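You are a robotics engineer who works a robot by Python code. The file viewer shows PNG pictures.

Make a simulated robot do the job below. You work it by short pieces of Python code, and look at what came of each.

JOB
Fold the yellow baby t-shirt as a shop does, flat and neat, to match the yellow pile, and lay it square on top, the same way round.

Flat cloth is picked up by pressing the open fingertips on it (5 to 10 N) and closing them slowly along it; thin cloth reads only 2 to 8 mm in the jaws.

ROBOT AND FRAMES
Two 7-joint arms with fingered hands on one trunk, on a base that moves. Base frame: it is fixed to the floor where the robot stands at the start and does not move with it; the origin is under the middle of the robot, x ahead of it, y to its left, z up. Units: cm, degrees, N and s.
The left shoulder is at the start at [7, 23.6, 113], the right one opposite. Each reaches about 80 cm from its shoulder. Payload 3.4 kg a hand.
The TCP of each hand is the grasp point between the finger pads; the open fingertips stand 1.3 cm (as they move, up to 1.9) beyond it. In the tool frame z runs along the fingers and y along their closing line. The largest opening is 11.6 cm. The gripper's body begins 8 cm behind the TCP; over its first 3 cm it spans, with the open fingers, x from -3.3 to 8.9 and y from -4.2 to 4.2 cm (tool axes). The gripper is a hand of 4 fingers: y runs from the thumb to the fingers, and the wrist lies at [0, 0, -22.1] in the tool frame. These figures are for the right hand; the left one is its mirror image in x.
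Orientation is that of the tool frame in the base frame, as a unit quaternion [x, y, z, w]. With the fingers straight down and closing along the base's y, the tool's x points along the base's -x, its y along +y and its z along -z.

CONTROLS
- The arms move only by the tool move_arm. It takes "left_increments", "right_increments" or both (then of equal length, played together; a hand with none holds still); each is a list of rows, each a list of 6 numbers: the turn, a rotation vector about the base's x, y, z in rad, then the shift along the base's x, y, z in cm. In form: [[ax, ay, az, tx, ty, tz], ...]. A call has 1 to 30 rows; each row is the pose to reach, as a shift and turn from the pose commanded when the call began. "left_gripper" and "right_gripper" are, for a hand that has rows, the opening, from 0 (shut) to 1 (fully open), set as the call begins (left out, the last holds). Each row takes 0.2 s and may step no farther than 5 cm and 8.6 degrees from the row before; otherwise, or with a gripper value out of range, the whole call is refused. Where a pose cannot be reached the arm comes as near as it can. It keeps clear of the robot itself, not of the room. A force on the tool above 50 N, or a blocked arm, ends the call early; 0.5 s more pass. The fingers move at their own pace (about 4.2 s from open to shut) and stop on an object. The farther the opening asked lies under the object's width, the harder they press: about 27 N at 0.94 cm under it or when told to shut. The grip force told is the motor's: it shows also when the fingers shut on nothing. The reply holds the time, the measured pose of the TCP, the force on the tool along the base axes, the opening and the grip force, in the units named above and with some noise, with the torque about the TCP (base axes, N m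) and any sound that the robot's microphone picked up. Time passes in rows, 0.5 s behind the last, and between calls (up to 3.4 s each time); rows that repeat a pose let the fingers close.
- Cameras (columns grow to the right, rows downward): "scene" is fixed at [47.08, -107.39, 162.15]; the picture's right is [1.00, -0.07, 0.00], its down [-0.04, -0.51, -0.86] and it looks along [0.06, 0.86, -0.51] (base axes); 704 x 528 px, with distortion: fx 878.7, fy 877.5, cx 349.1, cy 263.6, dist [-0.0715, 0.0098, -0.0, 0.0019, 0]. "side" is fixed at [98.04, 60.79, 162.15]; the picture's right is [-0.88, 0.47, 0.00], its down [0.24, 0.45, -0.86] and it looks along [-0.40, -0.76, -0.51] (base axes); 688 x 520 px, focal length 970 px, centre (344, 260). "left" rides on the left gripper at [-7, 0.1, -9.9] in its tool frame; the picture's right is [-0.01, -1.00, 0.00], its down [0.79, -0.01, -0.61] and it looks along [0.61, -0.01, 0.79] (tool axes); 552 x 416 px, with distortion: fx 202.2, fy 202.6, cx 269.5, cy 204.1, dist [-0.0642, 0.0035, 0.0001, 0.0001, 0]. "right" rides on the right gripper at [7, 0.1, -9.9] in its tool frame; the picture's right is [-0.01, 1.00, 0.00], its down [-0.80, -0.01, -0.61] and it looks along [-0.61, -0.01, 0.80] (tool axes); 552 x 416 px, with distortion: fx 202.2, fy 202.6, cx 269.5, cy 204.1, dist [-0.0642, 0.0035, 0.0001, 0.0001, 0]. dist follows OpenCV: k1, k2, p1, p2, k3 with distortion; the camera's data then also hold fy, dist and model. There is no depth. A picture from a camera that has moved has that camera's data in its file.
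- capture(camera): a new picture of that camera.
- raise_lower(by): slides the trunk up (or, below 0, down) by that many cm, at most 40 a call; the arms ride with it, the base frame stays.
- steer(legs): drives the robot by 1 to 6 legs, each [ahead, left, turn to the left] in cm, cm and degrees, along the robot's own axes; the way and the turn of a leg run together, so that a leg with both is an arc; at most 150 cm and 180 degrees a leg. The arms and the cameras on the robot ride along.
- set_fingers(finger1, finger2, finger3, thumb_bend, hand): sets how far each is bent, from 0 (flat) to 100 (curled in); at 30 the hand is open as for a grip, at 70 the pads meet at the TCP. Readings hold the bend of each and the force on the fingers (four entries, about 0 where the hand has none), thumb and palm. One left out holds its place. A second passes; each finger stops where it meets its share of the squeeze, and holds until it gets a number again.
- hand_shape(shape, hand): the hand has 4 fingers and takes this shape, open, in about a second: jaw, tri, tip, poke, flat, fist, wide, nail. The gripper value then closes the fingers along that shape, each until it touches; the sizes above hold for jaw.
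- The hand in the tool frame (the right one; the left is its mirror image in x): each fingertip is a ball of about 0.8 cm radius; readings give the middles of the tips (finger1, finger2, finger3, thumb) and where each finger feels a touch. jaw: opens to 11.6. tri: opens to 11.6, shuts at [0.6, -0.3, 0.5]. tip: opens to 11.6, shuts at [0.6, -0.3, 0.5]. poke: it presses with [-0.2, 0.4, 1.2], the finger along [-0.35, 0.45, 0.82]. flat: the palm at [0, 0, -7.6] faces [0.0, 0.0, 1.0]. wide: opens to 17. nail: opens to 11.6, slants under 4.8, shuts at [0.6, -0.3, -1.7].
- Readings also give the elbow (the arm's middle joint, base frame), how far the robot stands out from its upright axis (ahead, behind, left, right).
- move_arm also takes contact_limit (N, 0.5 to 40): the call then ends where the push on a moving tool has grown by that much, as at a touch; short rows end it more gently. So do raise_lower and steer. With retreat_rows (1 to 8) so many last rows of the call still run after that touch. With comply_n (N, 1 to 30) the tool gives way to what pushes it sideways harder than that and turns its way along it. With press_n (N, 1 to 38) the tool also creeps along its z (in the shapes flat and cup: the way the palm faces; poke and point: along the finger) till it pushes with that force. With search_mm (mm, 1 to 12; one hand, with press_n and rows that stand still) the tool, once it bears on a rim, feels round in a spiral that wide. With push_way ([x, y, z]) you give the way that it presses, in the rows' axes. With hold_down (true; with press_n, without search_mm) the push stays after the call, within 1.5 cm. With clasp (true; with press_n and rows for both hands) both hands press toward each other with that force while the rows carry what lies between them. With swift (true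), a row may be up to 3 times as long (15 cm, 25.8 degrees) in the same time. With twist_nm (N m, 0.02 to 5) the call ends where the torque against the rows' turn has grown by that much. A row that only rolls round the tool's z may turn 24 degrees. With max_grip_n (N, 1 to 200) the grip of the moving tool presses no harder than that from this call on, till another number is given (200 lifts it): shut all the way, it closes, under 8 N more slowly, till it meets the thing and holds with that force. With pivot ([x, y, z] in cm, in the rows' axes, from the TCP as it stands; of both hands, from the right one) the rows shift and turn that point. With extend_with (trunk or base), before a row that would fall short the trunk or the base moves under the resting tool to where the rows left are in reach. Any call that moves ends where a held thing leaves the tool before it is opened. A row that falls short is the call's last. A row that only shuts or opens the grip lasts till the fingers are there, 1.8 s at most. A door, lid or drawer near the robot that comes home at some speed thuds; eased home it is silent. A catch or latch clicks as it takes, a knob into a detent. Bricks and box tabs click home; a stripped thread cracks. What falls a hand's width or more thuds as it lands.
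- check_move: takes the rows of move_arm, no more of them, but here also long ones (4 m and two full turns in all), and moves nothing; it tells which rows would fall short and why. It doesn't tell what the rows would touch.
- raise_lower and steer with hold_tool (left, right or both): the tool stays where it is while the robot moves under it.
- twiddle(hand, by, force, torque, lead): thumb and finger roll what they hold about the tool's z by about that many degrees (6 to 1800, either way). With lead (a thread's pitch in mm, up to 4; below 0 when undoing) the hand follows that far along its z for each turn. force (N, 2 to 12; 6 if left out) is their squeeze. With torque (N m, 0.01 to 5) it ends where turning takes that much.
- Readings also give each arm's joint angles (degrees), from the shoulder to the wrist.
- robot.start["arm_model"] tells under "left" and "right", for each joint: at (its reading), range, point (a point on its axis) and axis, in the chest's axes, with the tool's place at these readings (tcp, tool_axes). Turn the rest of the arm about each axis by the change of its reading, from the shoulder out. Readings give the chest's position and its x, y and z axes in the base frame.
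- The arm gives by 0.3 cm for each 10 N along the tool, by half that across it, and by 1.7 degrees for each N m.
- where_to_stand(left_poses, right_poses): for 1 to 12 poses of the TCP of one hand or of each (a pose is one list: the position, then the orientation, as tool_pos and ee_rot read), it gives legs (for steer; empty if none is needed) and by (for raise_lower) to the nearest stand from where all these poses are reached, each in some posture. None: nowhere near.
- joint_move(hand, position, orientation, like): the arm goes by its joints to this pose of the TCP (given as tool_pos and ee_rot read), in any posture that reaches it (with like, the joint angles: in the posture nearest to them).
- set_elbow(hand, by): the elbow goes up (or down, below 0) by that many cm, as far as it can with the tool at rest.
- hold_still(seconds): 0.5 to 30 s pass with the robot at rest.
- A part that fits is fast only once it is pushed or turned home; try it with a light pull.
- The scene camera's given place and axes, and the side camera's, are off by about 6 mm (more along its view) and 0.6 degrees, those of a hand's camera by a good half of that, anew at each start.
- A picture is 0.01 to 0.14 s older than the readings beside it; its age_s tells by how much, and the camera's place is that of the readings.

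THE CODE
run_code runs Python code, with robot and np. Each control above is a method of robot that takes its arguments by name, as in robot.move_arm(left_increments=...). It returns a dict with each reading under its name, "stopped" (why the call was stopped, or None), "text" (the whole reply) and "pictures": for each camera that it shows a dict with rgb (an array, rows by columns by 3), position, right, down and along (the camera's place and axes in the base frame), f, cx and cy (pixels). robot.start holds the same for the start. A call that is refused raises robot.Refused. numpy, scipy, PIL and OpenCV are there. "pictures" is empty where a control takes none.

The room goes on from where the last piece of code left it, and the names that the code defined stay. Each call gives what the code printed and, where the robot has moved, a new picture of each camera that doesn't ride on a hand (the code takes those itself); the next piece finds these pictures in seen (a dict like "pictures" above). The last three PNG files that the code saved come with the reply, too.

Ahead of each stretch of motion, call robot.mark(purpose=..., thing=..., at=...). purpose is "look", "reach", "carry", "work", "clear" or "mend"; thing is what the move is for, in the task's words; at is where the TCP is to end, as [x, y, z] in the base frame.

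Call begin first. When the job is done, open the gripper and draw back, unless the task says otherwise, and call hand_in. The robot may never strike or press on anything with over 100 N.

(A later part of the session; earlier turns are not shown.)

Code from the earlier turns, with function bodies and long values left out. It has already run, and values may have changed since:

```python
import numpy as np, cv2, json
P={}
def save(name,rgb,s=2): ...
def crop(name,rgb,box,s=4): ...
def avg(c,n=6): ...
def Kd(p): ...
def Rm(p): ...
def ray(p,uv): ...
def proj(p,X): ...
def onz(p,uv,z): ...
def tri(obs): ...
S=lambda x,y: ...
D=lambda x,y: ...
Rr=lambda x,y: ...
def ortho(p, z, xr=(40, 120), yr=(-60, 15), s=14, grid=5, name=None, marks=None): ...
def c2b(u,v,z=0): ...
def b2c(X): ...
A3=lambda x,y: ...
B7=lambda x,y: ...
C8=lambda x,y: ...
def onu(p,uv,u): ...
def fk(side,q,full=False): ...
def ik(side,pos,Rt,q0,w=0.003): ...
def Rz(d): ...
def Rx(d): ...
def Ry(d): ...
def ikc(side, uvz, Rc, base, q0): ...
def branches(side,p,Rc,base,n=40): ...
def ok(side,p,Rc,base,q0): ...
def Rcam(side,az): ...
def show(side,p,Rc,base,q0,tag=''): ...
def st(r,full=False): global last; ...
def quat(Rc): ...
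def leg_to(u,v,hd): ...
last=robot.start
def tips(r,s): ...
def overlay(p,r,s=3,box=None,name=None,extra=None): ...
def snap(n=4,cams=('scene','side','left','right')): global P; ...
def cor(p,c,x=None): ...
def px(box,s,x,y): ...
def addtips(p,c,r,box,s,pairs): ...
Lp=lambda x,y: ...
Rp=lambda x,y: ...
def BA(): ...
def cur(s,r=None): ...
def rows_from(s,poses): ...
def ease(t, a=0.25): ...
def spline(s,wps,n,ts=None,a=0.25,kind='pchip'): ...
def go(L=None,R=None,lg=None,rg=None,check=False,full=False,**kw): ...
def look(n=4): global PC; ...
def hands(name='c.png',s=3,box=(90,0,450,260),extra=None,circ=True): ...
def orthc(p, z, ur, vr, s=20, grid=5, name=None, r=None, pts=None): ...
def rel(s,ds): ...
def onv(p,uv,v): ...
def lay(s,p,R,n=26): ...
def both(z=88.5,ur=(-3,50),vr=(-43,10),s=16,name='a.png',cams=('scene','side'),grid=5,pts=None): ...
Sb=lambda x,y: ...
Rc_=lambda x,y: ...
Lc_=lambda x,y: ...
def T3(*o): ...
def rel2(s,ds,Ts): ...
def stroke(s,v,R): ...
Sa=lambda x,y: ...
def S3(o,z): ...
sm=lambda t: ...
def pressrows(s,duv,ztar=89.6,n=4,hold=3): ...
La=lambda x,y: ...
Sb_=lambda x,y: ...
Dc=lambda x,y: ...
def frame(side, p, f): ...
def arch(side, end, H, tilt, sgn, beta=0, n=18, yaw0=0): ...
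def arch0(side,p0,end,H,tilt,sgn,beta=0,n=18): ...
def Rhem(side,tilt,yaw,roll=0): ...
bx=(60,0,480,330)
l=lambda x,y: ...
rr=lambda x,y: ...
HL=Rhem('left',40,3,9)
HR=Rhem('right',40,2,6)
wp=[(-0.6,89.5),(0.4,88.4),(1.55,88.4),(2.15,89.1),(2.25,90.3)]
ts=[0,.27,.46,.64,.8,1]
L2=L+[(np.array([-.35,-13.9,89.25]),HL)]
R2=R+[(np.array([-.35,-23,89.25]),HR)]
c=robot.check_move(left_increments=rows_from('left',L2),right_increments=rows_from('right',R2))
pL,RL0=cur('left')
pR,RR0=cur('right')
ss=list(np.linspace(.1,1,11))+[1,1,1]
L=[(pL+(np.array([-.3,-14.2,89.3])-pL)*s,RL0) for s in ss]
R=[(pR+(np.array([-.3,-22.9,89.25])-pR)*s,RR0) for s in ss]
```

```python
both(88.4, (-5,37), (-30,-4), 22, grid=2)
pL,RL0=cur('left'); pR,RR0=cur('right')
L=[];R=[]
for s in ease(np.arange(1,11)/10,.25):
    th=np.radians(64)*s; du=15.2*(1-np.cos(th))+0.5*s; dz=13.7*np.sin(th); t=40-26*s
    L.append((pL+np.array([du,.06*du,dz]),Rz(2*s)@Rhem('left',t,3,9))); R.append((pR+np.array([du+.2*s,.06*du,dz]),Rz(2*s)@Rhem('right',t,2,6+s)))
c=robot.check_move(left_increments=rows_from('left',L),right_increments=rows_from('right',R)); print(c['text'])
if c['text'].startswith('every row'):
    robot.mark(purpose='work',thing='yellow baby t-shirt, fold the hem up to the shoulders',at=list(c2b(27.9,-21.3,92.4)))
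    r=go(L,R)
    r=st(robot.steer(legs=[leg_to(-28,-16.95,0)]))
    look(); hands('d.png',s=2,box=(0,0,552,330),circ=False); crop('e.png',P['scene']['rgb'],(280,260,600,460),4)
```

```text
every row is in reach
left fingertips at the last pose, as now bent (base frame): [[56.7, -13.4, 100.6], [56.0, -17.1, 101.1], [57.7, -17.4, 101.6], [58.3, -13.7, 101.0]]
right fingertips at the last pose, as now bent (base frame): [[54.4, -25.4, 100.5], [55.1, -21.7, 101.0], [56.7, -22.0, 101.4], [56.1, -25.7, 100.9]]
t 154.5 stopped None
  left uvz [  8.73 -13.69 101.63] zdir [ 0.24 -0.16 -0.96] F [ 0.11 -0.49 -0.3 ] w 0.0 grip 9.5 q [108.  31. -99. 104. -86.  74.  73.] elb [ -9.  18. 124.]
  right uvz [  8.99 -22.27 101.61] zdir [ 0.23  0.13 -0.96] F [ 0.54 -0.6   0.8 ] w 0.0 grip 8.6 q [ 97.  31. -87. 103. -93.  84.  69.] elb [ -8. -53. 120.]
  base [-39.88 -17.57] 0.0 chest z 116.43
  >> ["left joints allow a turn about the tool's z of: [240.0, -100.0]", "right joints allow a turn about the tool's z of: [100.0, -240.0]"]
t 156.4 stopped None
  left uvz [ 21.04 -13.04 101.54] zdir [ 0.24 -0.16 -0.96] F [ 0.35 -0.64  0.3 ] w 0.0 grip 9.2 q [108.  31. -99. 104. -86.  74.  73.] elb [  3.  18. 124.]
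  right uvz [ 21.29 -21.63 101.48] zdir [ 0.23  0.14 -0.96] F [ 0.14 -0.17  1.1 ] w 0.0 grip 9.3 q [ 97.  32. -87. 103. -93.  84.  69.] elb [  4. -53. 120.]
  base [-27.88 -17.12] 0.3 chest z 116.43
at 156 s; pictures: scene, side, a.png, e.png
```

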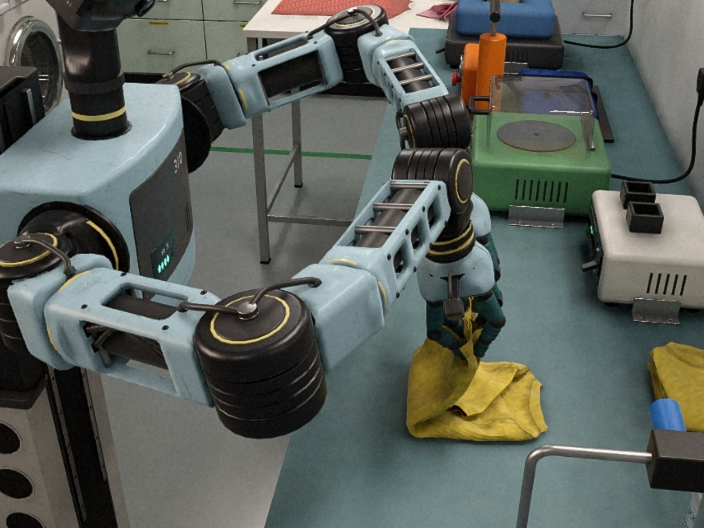

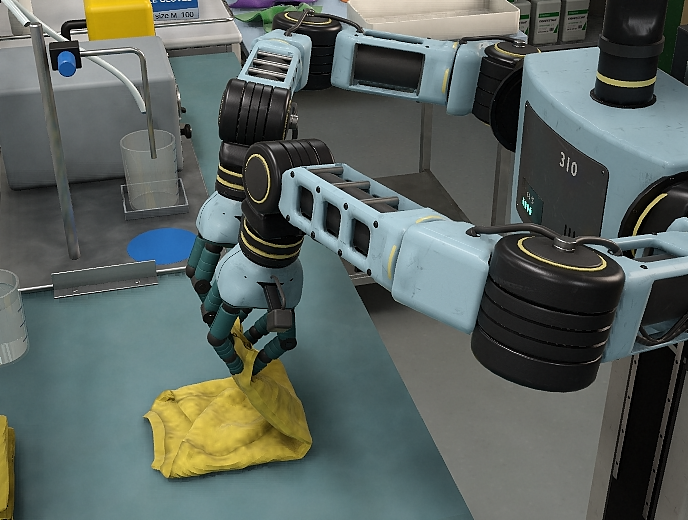

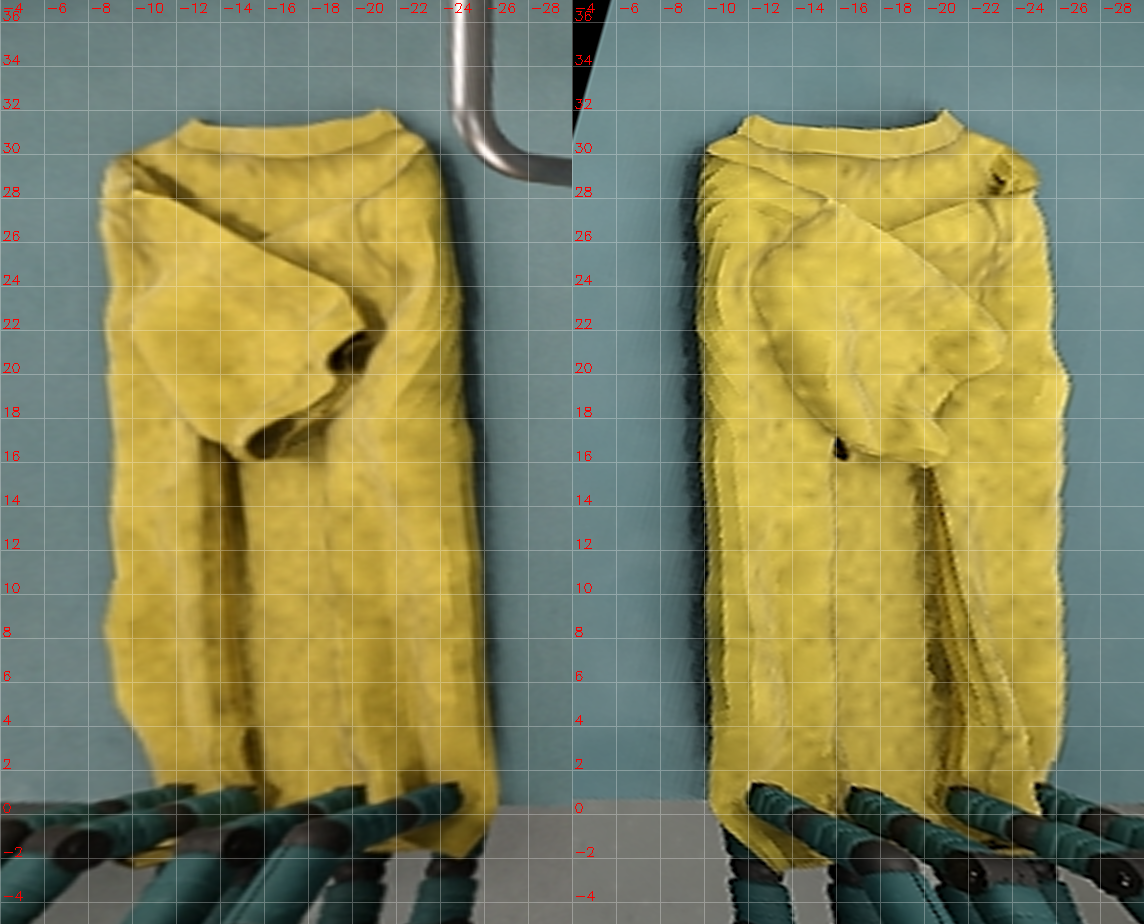

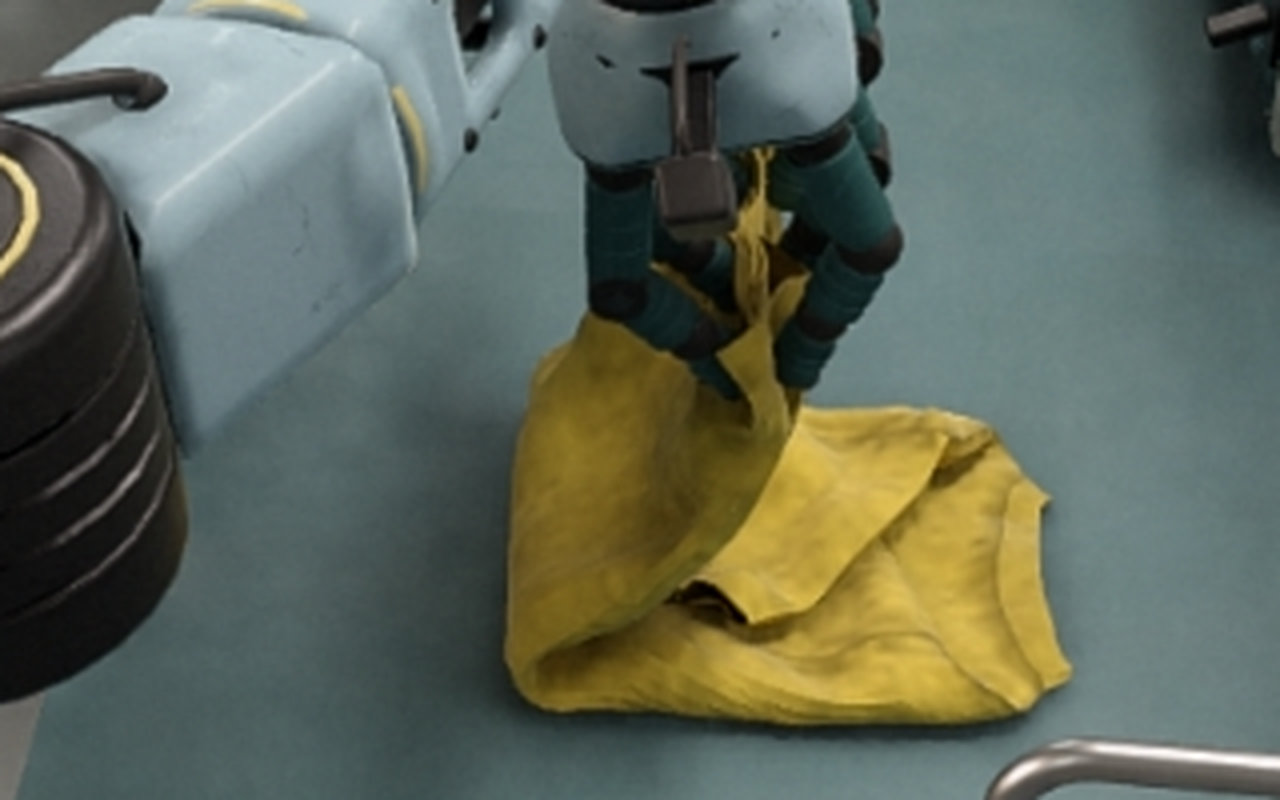

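```python
FL=Rz(5)@Rhem('left',-9,3,9); FR=Rz(5)@Rhem('right',-9,2,7)
L=spline('left',[((24.6,-12.75,97.6),Rz(3.5)@Rhem('left',2,3,9)),((26.6,-12.55,92.7),FL)],9,a=.3)
R=spline('right',[((25.1,-21.35,97.6),Rz(3.5)@Rhem('right',2,2,7)),((27.3,-21.15,92.7),FR)],9,a=.3)
c=robot.check_move(left_increments=rows_from('left',L),right_increments=rows_from('right',R)); print(c['text'])
if c['text'].startswith('every row'):
    r=go(L,R)
    look(); crop('d.png',P['side']['rgb'],(120,350,360,510),5); crop('e.png',P['scene']['rgb'],(370,320,600,460),5); both(89, (8,37), (-30,-4), 26, grid=2)
```

```text
every row is in reach
left fingertips at the last pose, as now bent (base frame): [[73.8, -16.0, 92.1], [73.4, -19.7, 92.6], [75.0, -20.1, 92.3], [75.4, -16.3, 91.9]]
right fingertips at the last pose, as now bent (base frame): [[72.4, -28.3, 92.1], [72.7, -24.5, 92.6], [74.4, -24.7, 92.3], [74.0, -28.4, 91.9]]
t 158.7 stopped None
  left uvz [ 26.53 -12.54  92.75] zdir [-0.15 -0.16 -0.98] F [0.38 0.6  0.4 ] w 0.0 grip 9.1 q [ 93.  15. -99.  61. -71.  84.  46.] elb [  6.  11. 117.]
  right uvz [ 27.25 -21.15  92.79] zdir [-0.17  0.1  -0.98] F [0.01 0.41 0.5 ] w 0.0 grip 8.9 q [ 88.   9. -89.  53. -82.  92.  36.] elb [  7. -42. 115.]
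  base [-27.87 -17.12] 0.3 chest z 116.43
  >> ["left joints allow a turn about the tool's z of: [210.0, -130.0]", "right joints allow a turn about the tool's z of: [140.0, -200.0]"]
at 159 s; pictures: scene, side, d.png, e.png, a.png
```

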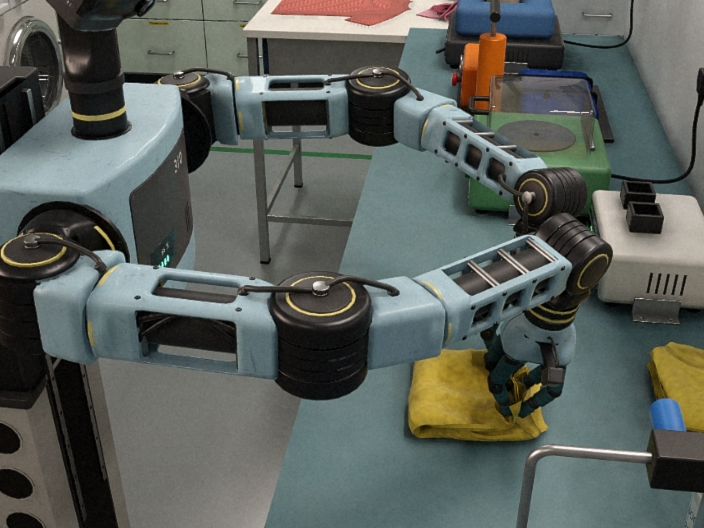

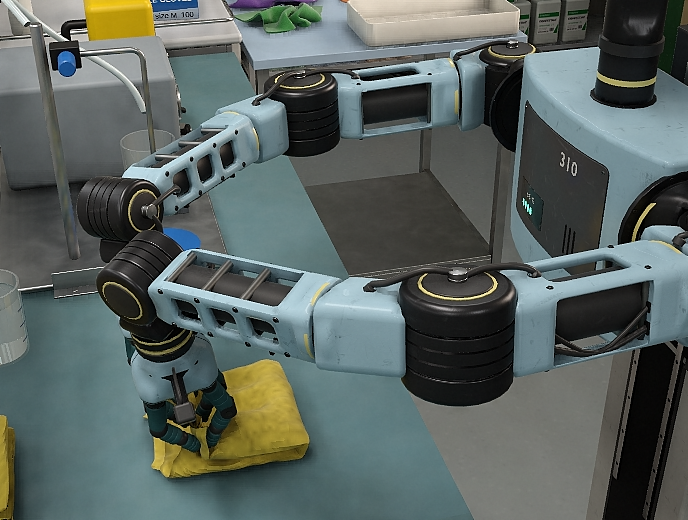

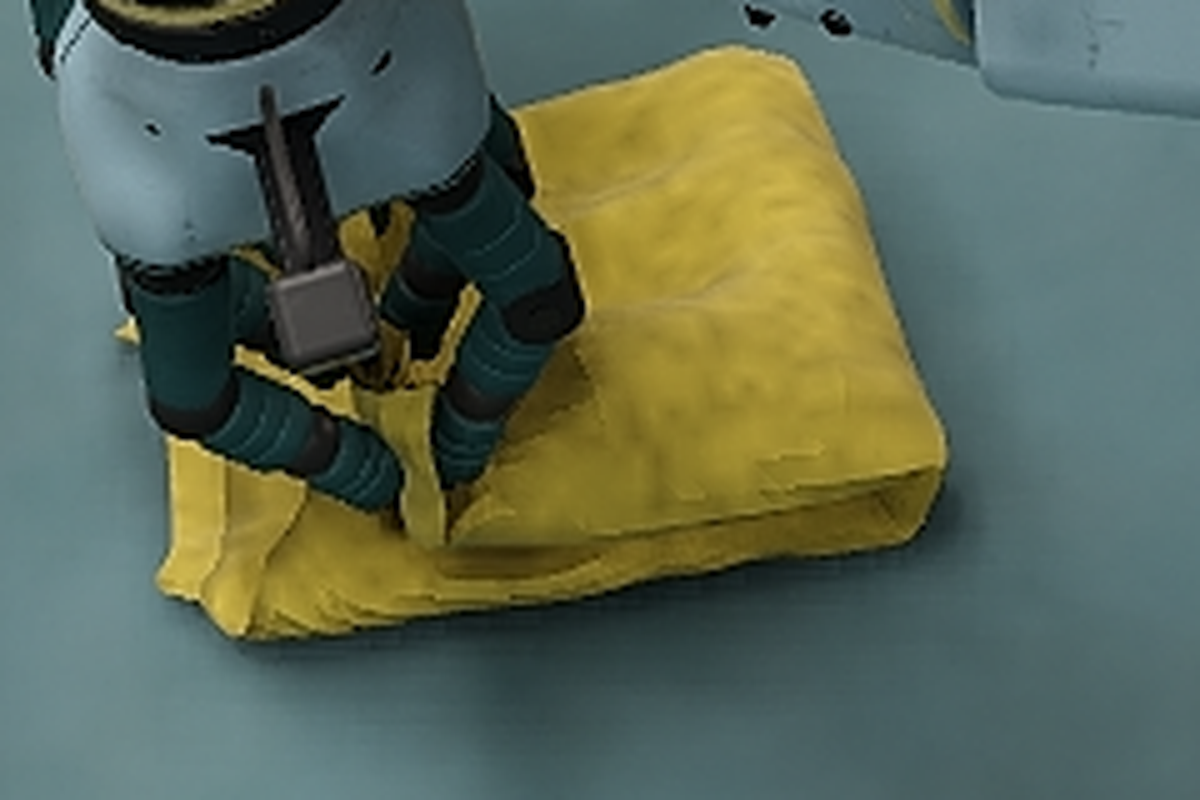

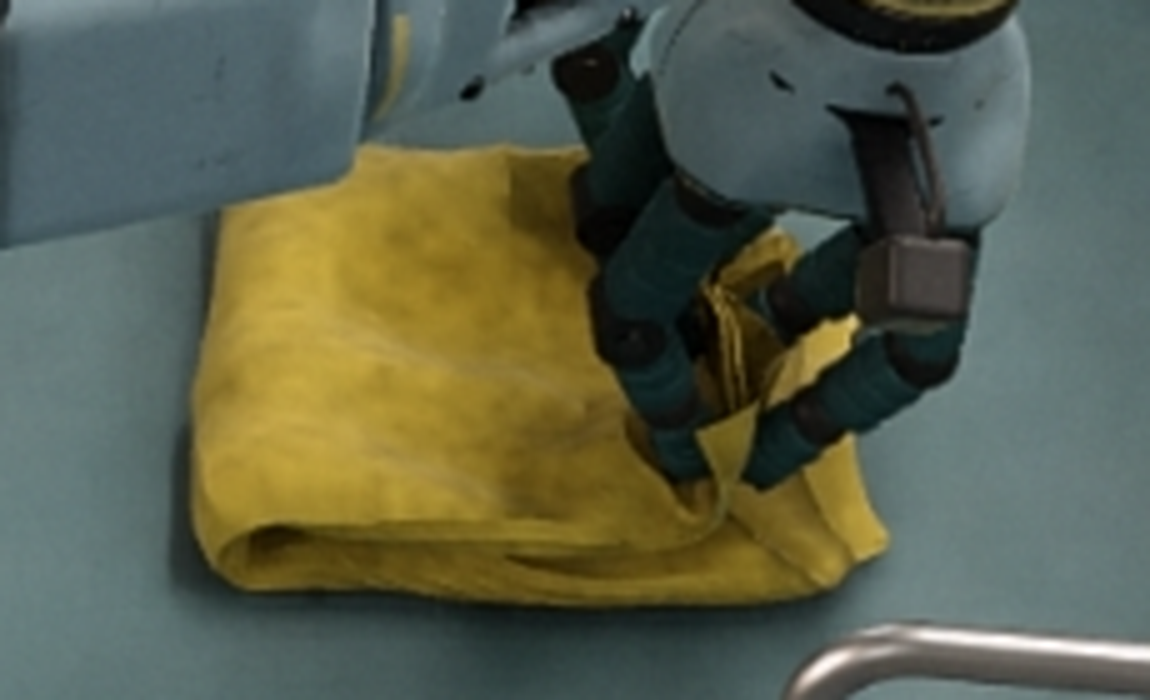

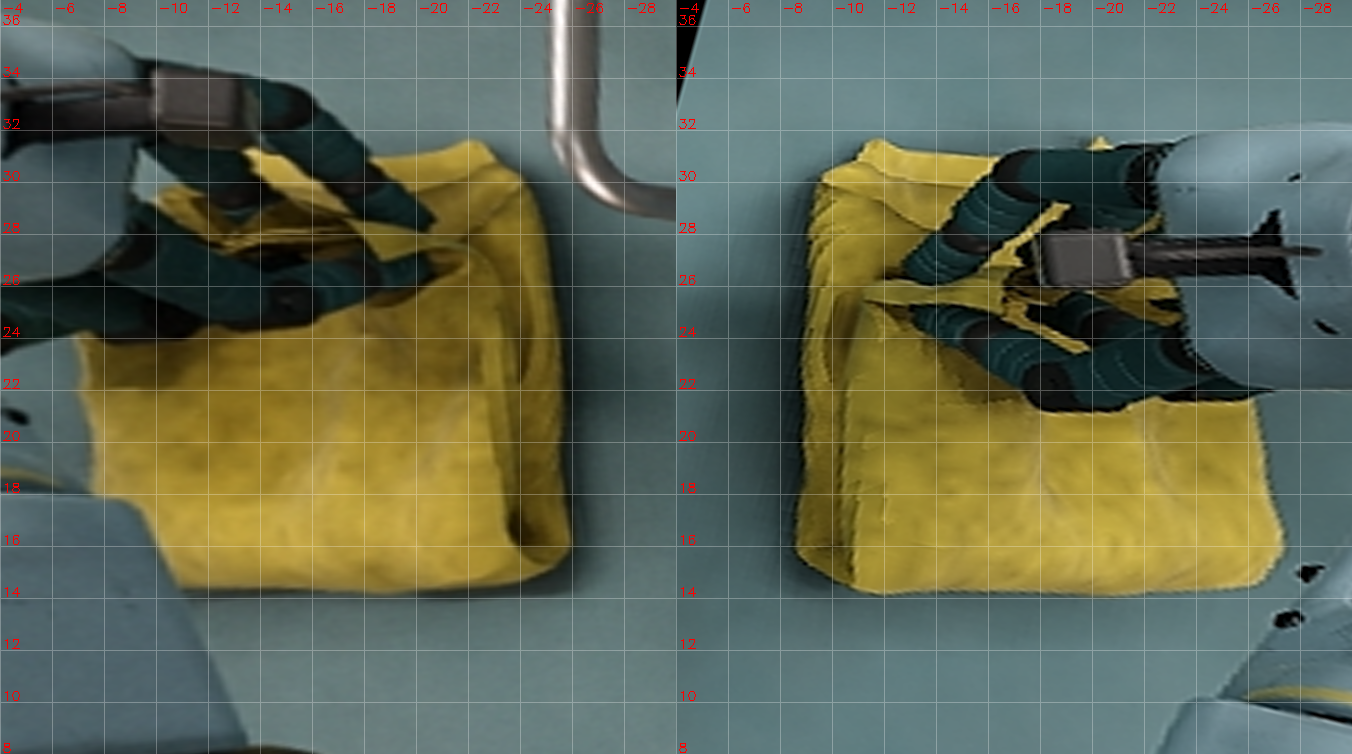

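```python
pL,RL0=cur('left'); pR,RR0=cur('right')
d=[(.25,.1),(.55,.2),(.85,.3),(1.15,.35),(1.5,.4),(2.0,.4),(2.7,.4),(3.4,.5),(4.0,.9),(4.2,1.7),(4.1,2.5),(3.9,2.9)]
tl=[-9,-8.5,-8,-7,-6,-4,-2,0,2,3,3,3]
L=[(pL+np.array([a,.07*a,b]),Rz(5)@Rhem('left',t,3,9)) for (a,b),t in zip(d,tl)]; R=[(pR+np.array([a,.07*a,b]),Rz(5)@Rhem('right',t,2,7)) for (a,b),t in zip(d,tl)]
c=robot.check_move(left_increments=rows_from('left',L),right_increments=rows_from('right',R)); print(c['text'])
if c['text'].startswith('every row'):
    robot.mark(purpose='clear',thing='yellow baby t-shirt',at=list(c2b(31.1,-20.9,95.7)))
    r=go(L,R,lg=.25,rg=.25)
    look(); crop('d.png',P['side']['rgb'],(120,350,360,510),5); crop('e.png',P['scene']['rgb'],(370,320,600,460),5); hands('b.png',s=2,box=(60,0,480,330))
```

```text
every row is in reach
left fingertips at the last pose, as now bent (base frame): [[77.7, -16.6, 94.8], [77.3, -20.4, 95.3], [79.0, -20.7, 95.4], [79.3, -16.9, 94.9]]
right fingertips at the last pose, as now bent (base frame): [[76.3, -28.9, 94.8], [76.7, -25.1, 95.3], [78.3, -25.3, 95.3], [77.9, -29.0, 95.0]]
t 161.5 stopped None
  left uvz [ 30.43 -12.22  95.64] zdir [ 0.06 -0.15 -0.99] F [ 0.46 -0.21 -0.4 ] w 3.01 grip 0.1 q [ 97.  16. -99.  64. -77.  77.  49.] elb [  6.  11. 119.]
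  right uvz [ 31.13 -20.87  95.65] zdir [ 0.04  0.13 -0.99] F [ 0.57 -0.28  0.6 ] w 3.02 grip 0.0 q [ 91.  12. -89.  57. -87.  85.  39.] elb [  7. -43. 117.]
  base [-27.87 -17.12] 0.3 chest z 116.43
  >> ["left joints allow a turn about the tool's z of: [220.0, -130.0]", "right joints allow a turn about the tool's z of: [130.0, -210.0]"]
at 162 s; pictures: scene, side, d.png, e.png, b.png
```

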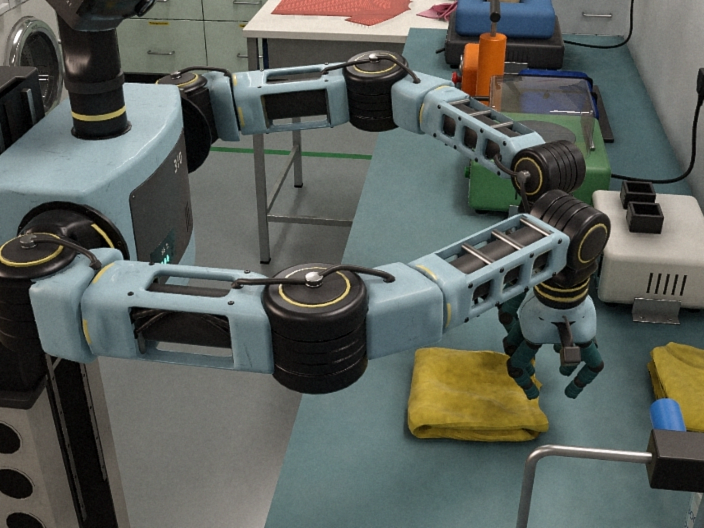

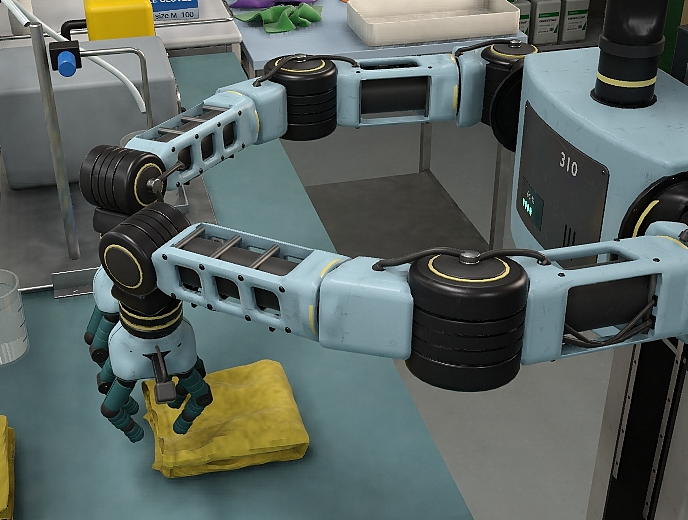

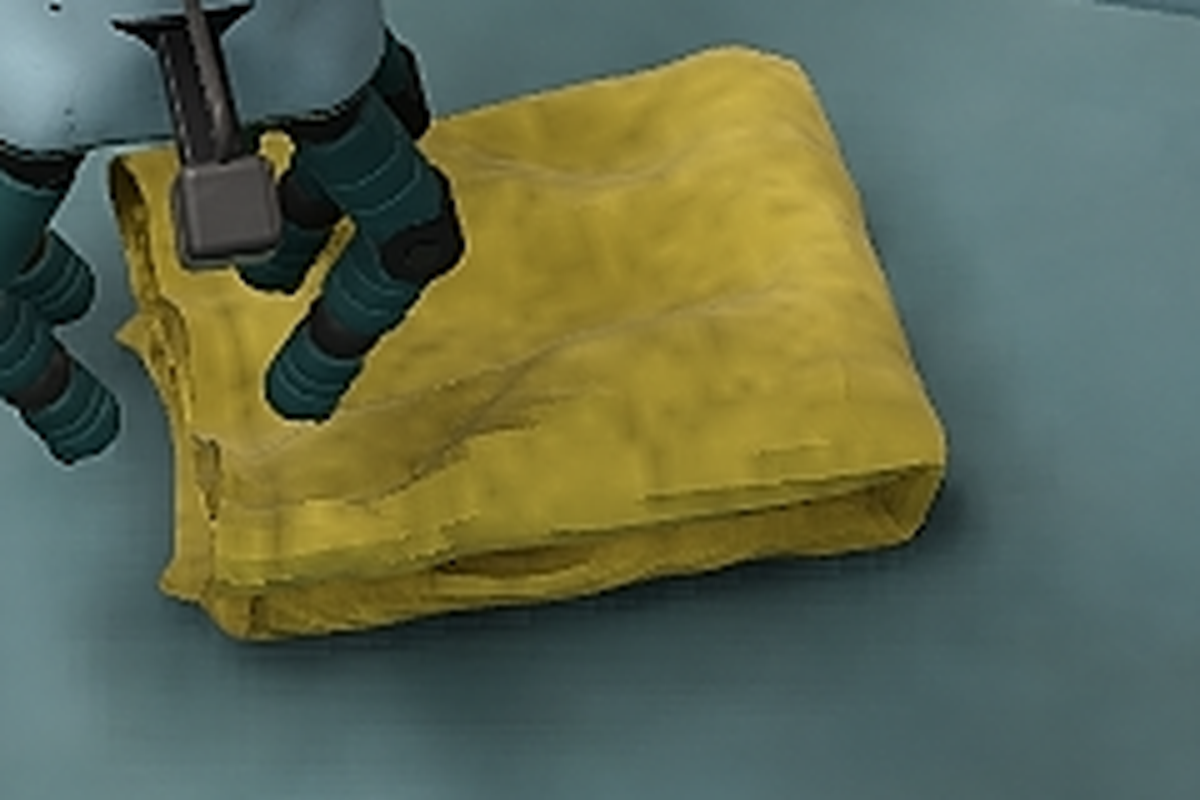

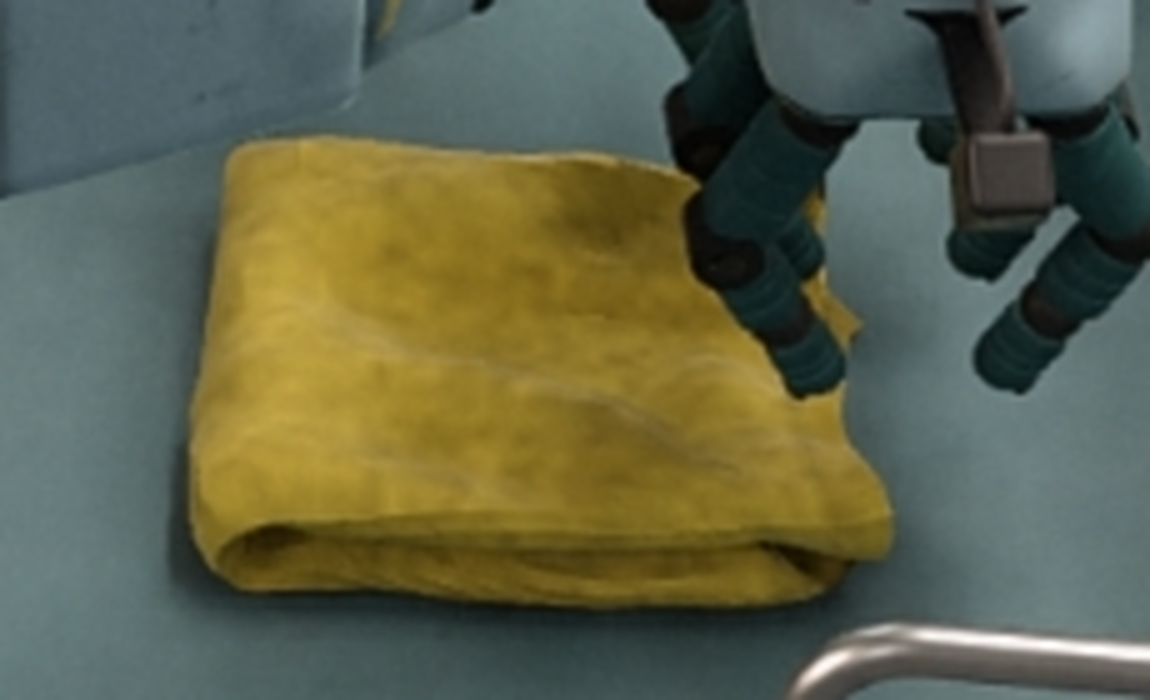

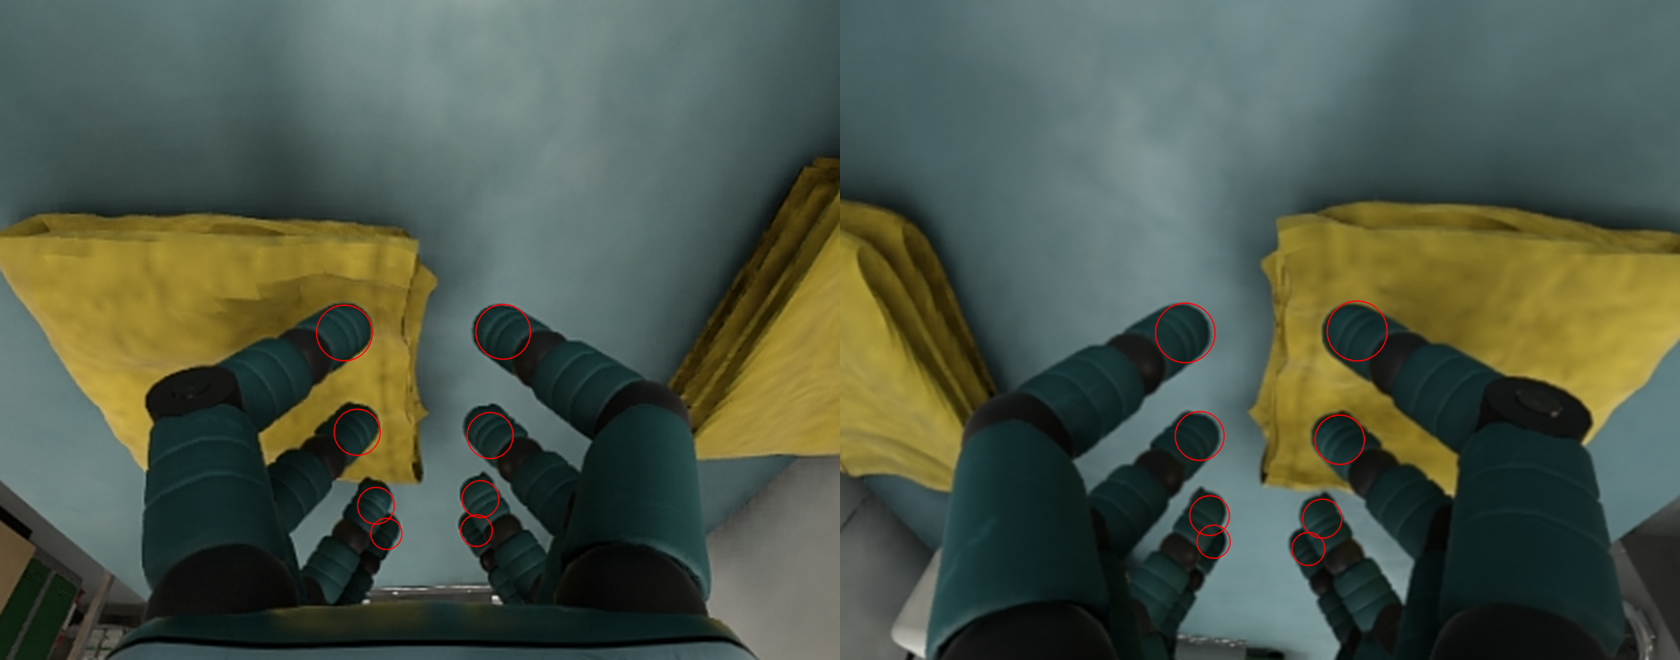

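```python
both(90.6, (8,37), (-30,-4), 26, grid=2)
sc=lambda x,y:(PC['scene'],px((370,320,600,460),5,x,y)); sd=lambda x,y:(PC['side'],px((120,350,360,510),5,x,y))
print('hem right',T3(sc(890,530),sd(112,170),rr(1278,222),l(420,478)))
print('hem left',T3(sd(215,585),l(417,240),rr(1262,478)))
print('collar right',T3(sd(117,338),rr(1260,263),l(429,412)))
print('collar left',T3(sd(160,583),l(438,282),rr(1248,410),sc(862,325)))
print('fold top left',T3(sd(900,440),sc(290,145)))
print('fold top right',T3(sd(740,55),sc(280,505)))
```

```text
hem right (array([ 31.3 , -24.01,  90.83]), [0.08, 0.02, 0.16, 0.2])
hem left (array([30.41, -9.67, 90.4 ]), [0.1, 0.11, 0.02])
collar right (array([ 31.77, -21.3 ,  87.95]), [0.09, 0.13, 0.13])
collar left (array([ 31.57, -12.63,  88.05]), [0.08, 0.11, 0.1, 0.04])
fold top left (array([15.84, -9.99, 90.67]), [0.27, 0.27])
fold top right (array([ 16.45, -24.64,  90.69]), [0.29, 0.29])
at 162 s; pictures: a.png
```

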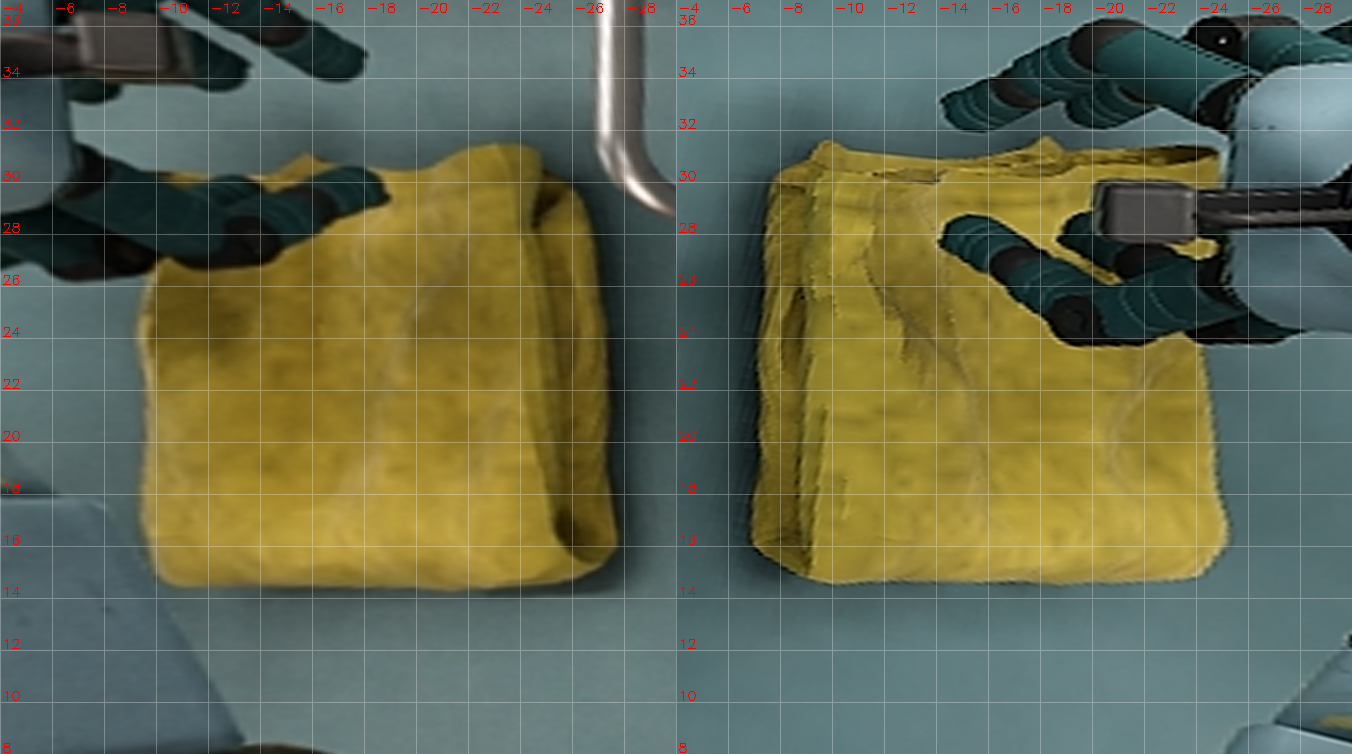

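```python
TL=Rz(3)@Rhem('left',0,0,7.5); TR=Rz(3)@Rhem('right',0,0,7)
L=spline('left',[((25,-12.45,95),TL),((22.2,-12.65,93.2),TL)],14)
R=spline('right',[((25.5,-21.4,95),TR),((22.6,-21.65,93.2),TR)],14)
c=robot.check_move(left_increments=rows_from('left',L+[(np.array([22.2,-12.65,89.8]),TL),(np.array([5.8,-12.65,89.8]),TL)]),right_increments=rows_from('right',R+[(np.array([22.6,-21.65,89.8]),TR),(np.array([6.2,-21.65,89.8]),TR)])); print(c['text'])
if c['text'].startswith('every row'):
    robot.mark(purpose='work',thing='yellow baby t-shirt, press the half fold flat',at=list(c2b(22.6,-21.65,89.9)))
    r=go(L,R,lg=1,rg=1)
    r=go(pressrows('left',(0,0),90.2,n=5,hold=4),pressrows('right',(0,0),90.2,n=5,hold=4),press_n=12)
    look(); print(b2c(tips(last,'left')),b2c(tips(last,'right'))); crop('d.png',P['side']['rgb'],(120,350,360,510),5); crop('e.png',P['scene']['rgb'],(370,320,600,460),5)
```

```text
every row is in reach
left fingertips at the last pose, as now bent (base frame): [[52.5, -11.5, 89.2], [51.9, -15.2, 89.6], [56.4, -16.0, 89.6], [57.0, -12.2, 89.1]]
right fingertips at the last pose, as now bent (base frame): [[50.3, -23.9, 89.2], [51.0, -20.2, 89.7], [55.5, -21.0, 89.6], [54.8, -24.7, 89.1]]
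t 164.7 stopped None
  left uvz [ 22.17 -12.72  93.17] zdir [ 0.01 -0.13 -0.99] F [0.35 0.28 0.5 ] w 11.57 grip 0.0 q [  97.   25. -101.   88.  -80.   75.   65.] elb [  5.  15. 119.]
  right uvz [ 22.6  -21.71  93.17] zdir [-0.    0.12 -0.99] F [0.08 0.12 0.9 ] w 11.5 grip 0.0 q [ 89.  25. -90.  86. -88.  83.  58.] elb [  5. -50. 116.]
  base [-27.87 -17.12] 0.3 chest z 116.43
  >> ["left joints allow a turn about the tool's z of: [230.0, -110.0]", "right joints allow a turn about the tool's z of: [110.0, -230.0]"]
t 167.2 stopped None
  left uvz [ 22.15 -12.86  89.98] zdir [ 0.01 -0.13 -0.99] F [-0.45 -1.23 12.7 ] w 11.59 grip 0.0 q [  94.   24. -103.   86.  -82.   72.   64.] elb [  5.  15. 118.]
  right uvz [ 22.47 -21.56  89.9 ] zdir [-0.01  0.12 -0.99] F [-0.53 -0.83 12.5 ] w 11.59 grip 0.0 q [ 85.  24. -92.  84. -90.  80.  57.] elb [  5. -49. 114.]
  base [-27.87 -17.12] 0.3 chest z 116.44
  >> ["left joints allow a turn about the tool's z of: [230.0, -110.0]", "right joints allow a turn about the tool's z of: [110.0, -220.0]"]
[[ 15.26 -11.37  89.29]
 [ 15.71 -15.14  89.74]
 [ 28.83 -14.42  89.7 ]
 [ 28.78 -10.67  89.25]] [[ 15.79 -23.77  89.42]
 [ 15.76 -19.93  89.63]
 [ 28.87 -19.25  89.6 ]
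 [ 29.12 -22.99  89.12]]
at 167 s; pictures: scene, side, d.png, e.png
```

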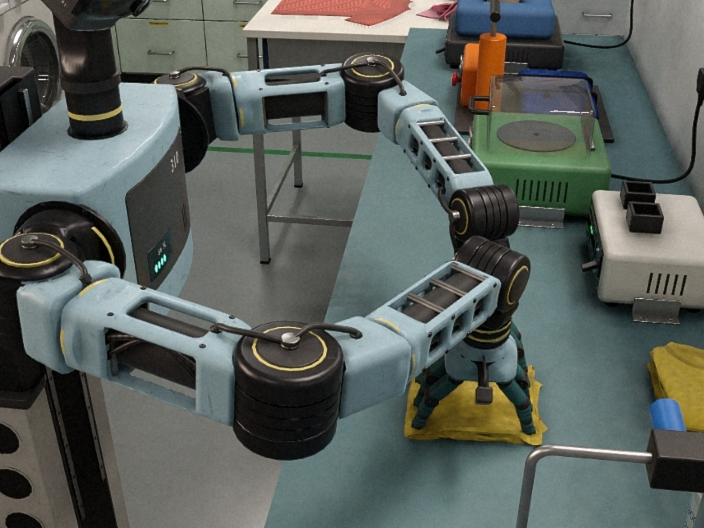

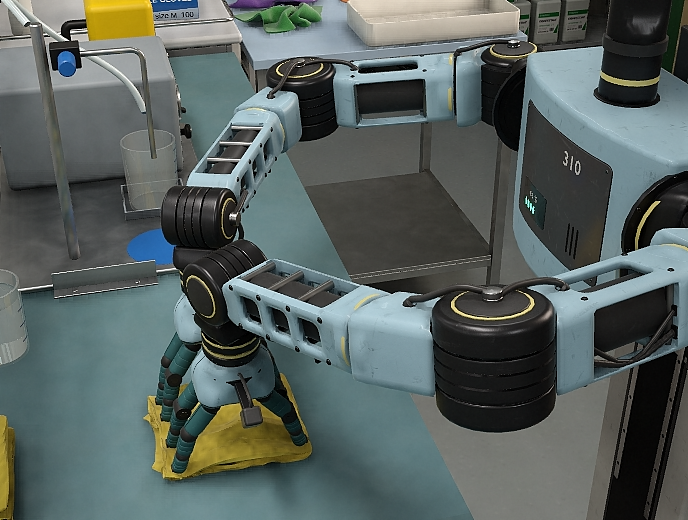

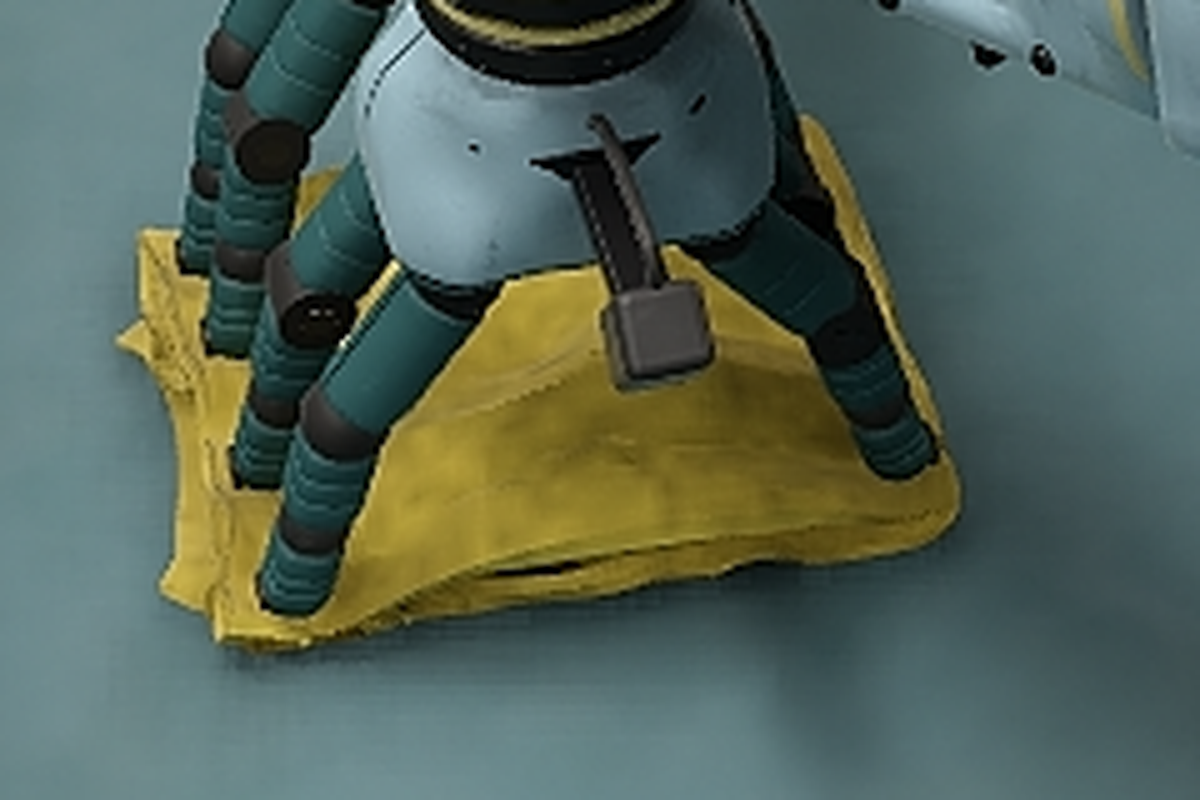

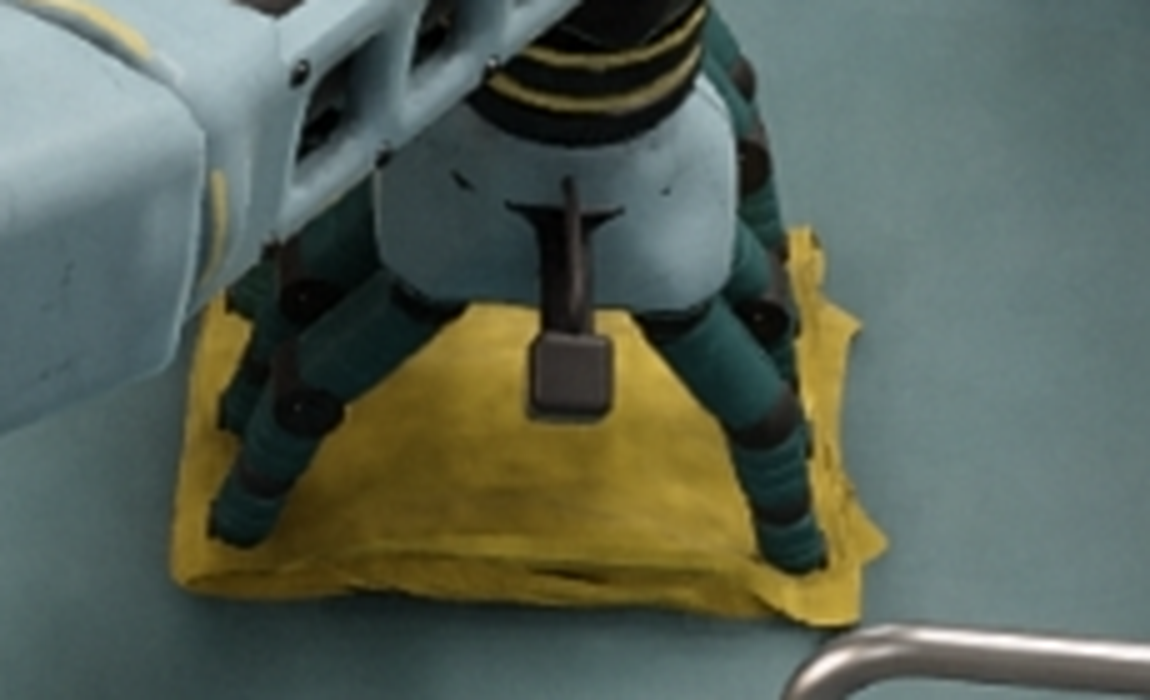

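```python
robot.mark(purpose='work',thing='folded yellow t-shirt, slide its fold to the counter edge',at=list(c2b(5.1,-21.6,89.9)))
ss=ease(np.arange(1,15)/14,.25)
r=go(rel('left',[(-17.4*s,0,0) for s in ss]),rel('right',[(-17.4*s,0,0) for s in ss]),press_n=3.5)
look(); crop('d.png',P['side']['rgb'],(240,310,480,490),5); crop('e.png',P['scene']['rgb'],(230,320,460,460),5); hands('b.png',s=2,box=(60,0,480,330))
```

```text
t 170.6 stopped None
  left uvz [  4.82 -12.76  90.13] zdir [ 0.01 -0.13 -0.99] F [1.21 0.06 2.1 ] w 11.57 grip 0.1 q [  97.   35. -105.  129.  -93.   70.   97.] elb [  3.  20. 119.]
  right uvz [  5.19 -21.66  90.09] zdir [-0.01  0.12 -0.99] F [ 0.41 -0.01  1.7 ] w 11.56 grip 0.1 q [ 85.  37. -94. 127. -98.  80.  88.] elb [  3. -55. 114.]
  base [-27.87 -17.12] 0.3 chest z 116.43
  >> ["left joints allow a turn about the tool's z of: [260.0, -70.0]", "right joints allow a turn about the tool's z of: [80.0, -260.0]"]
at 171 s; pictures: scene, side, d.png, e.png, b.png
```

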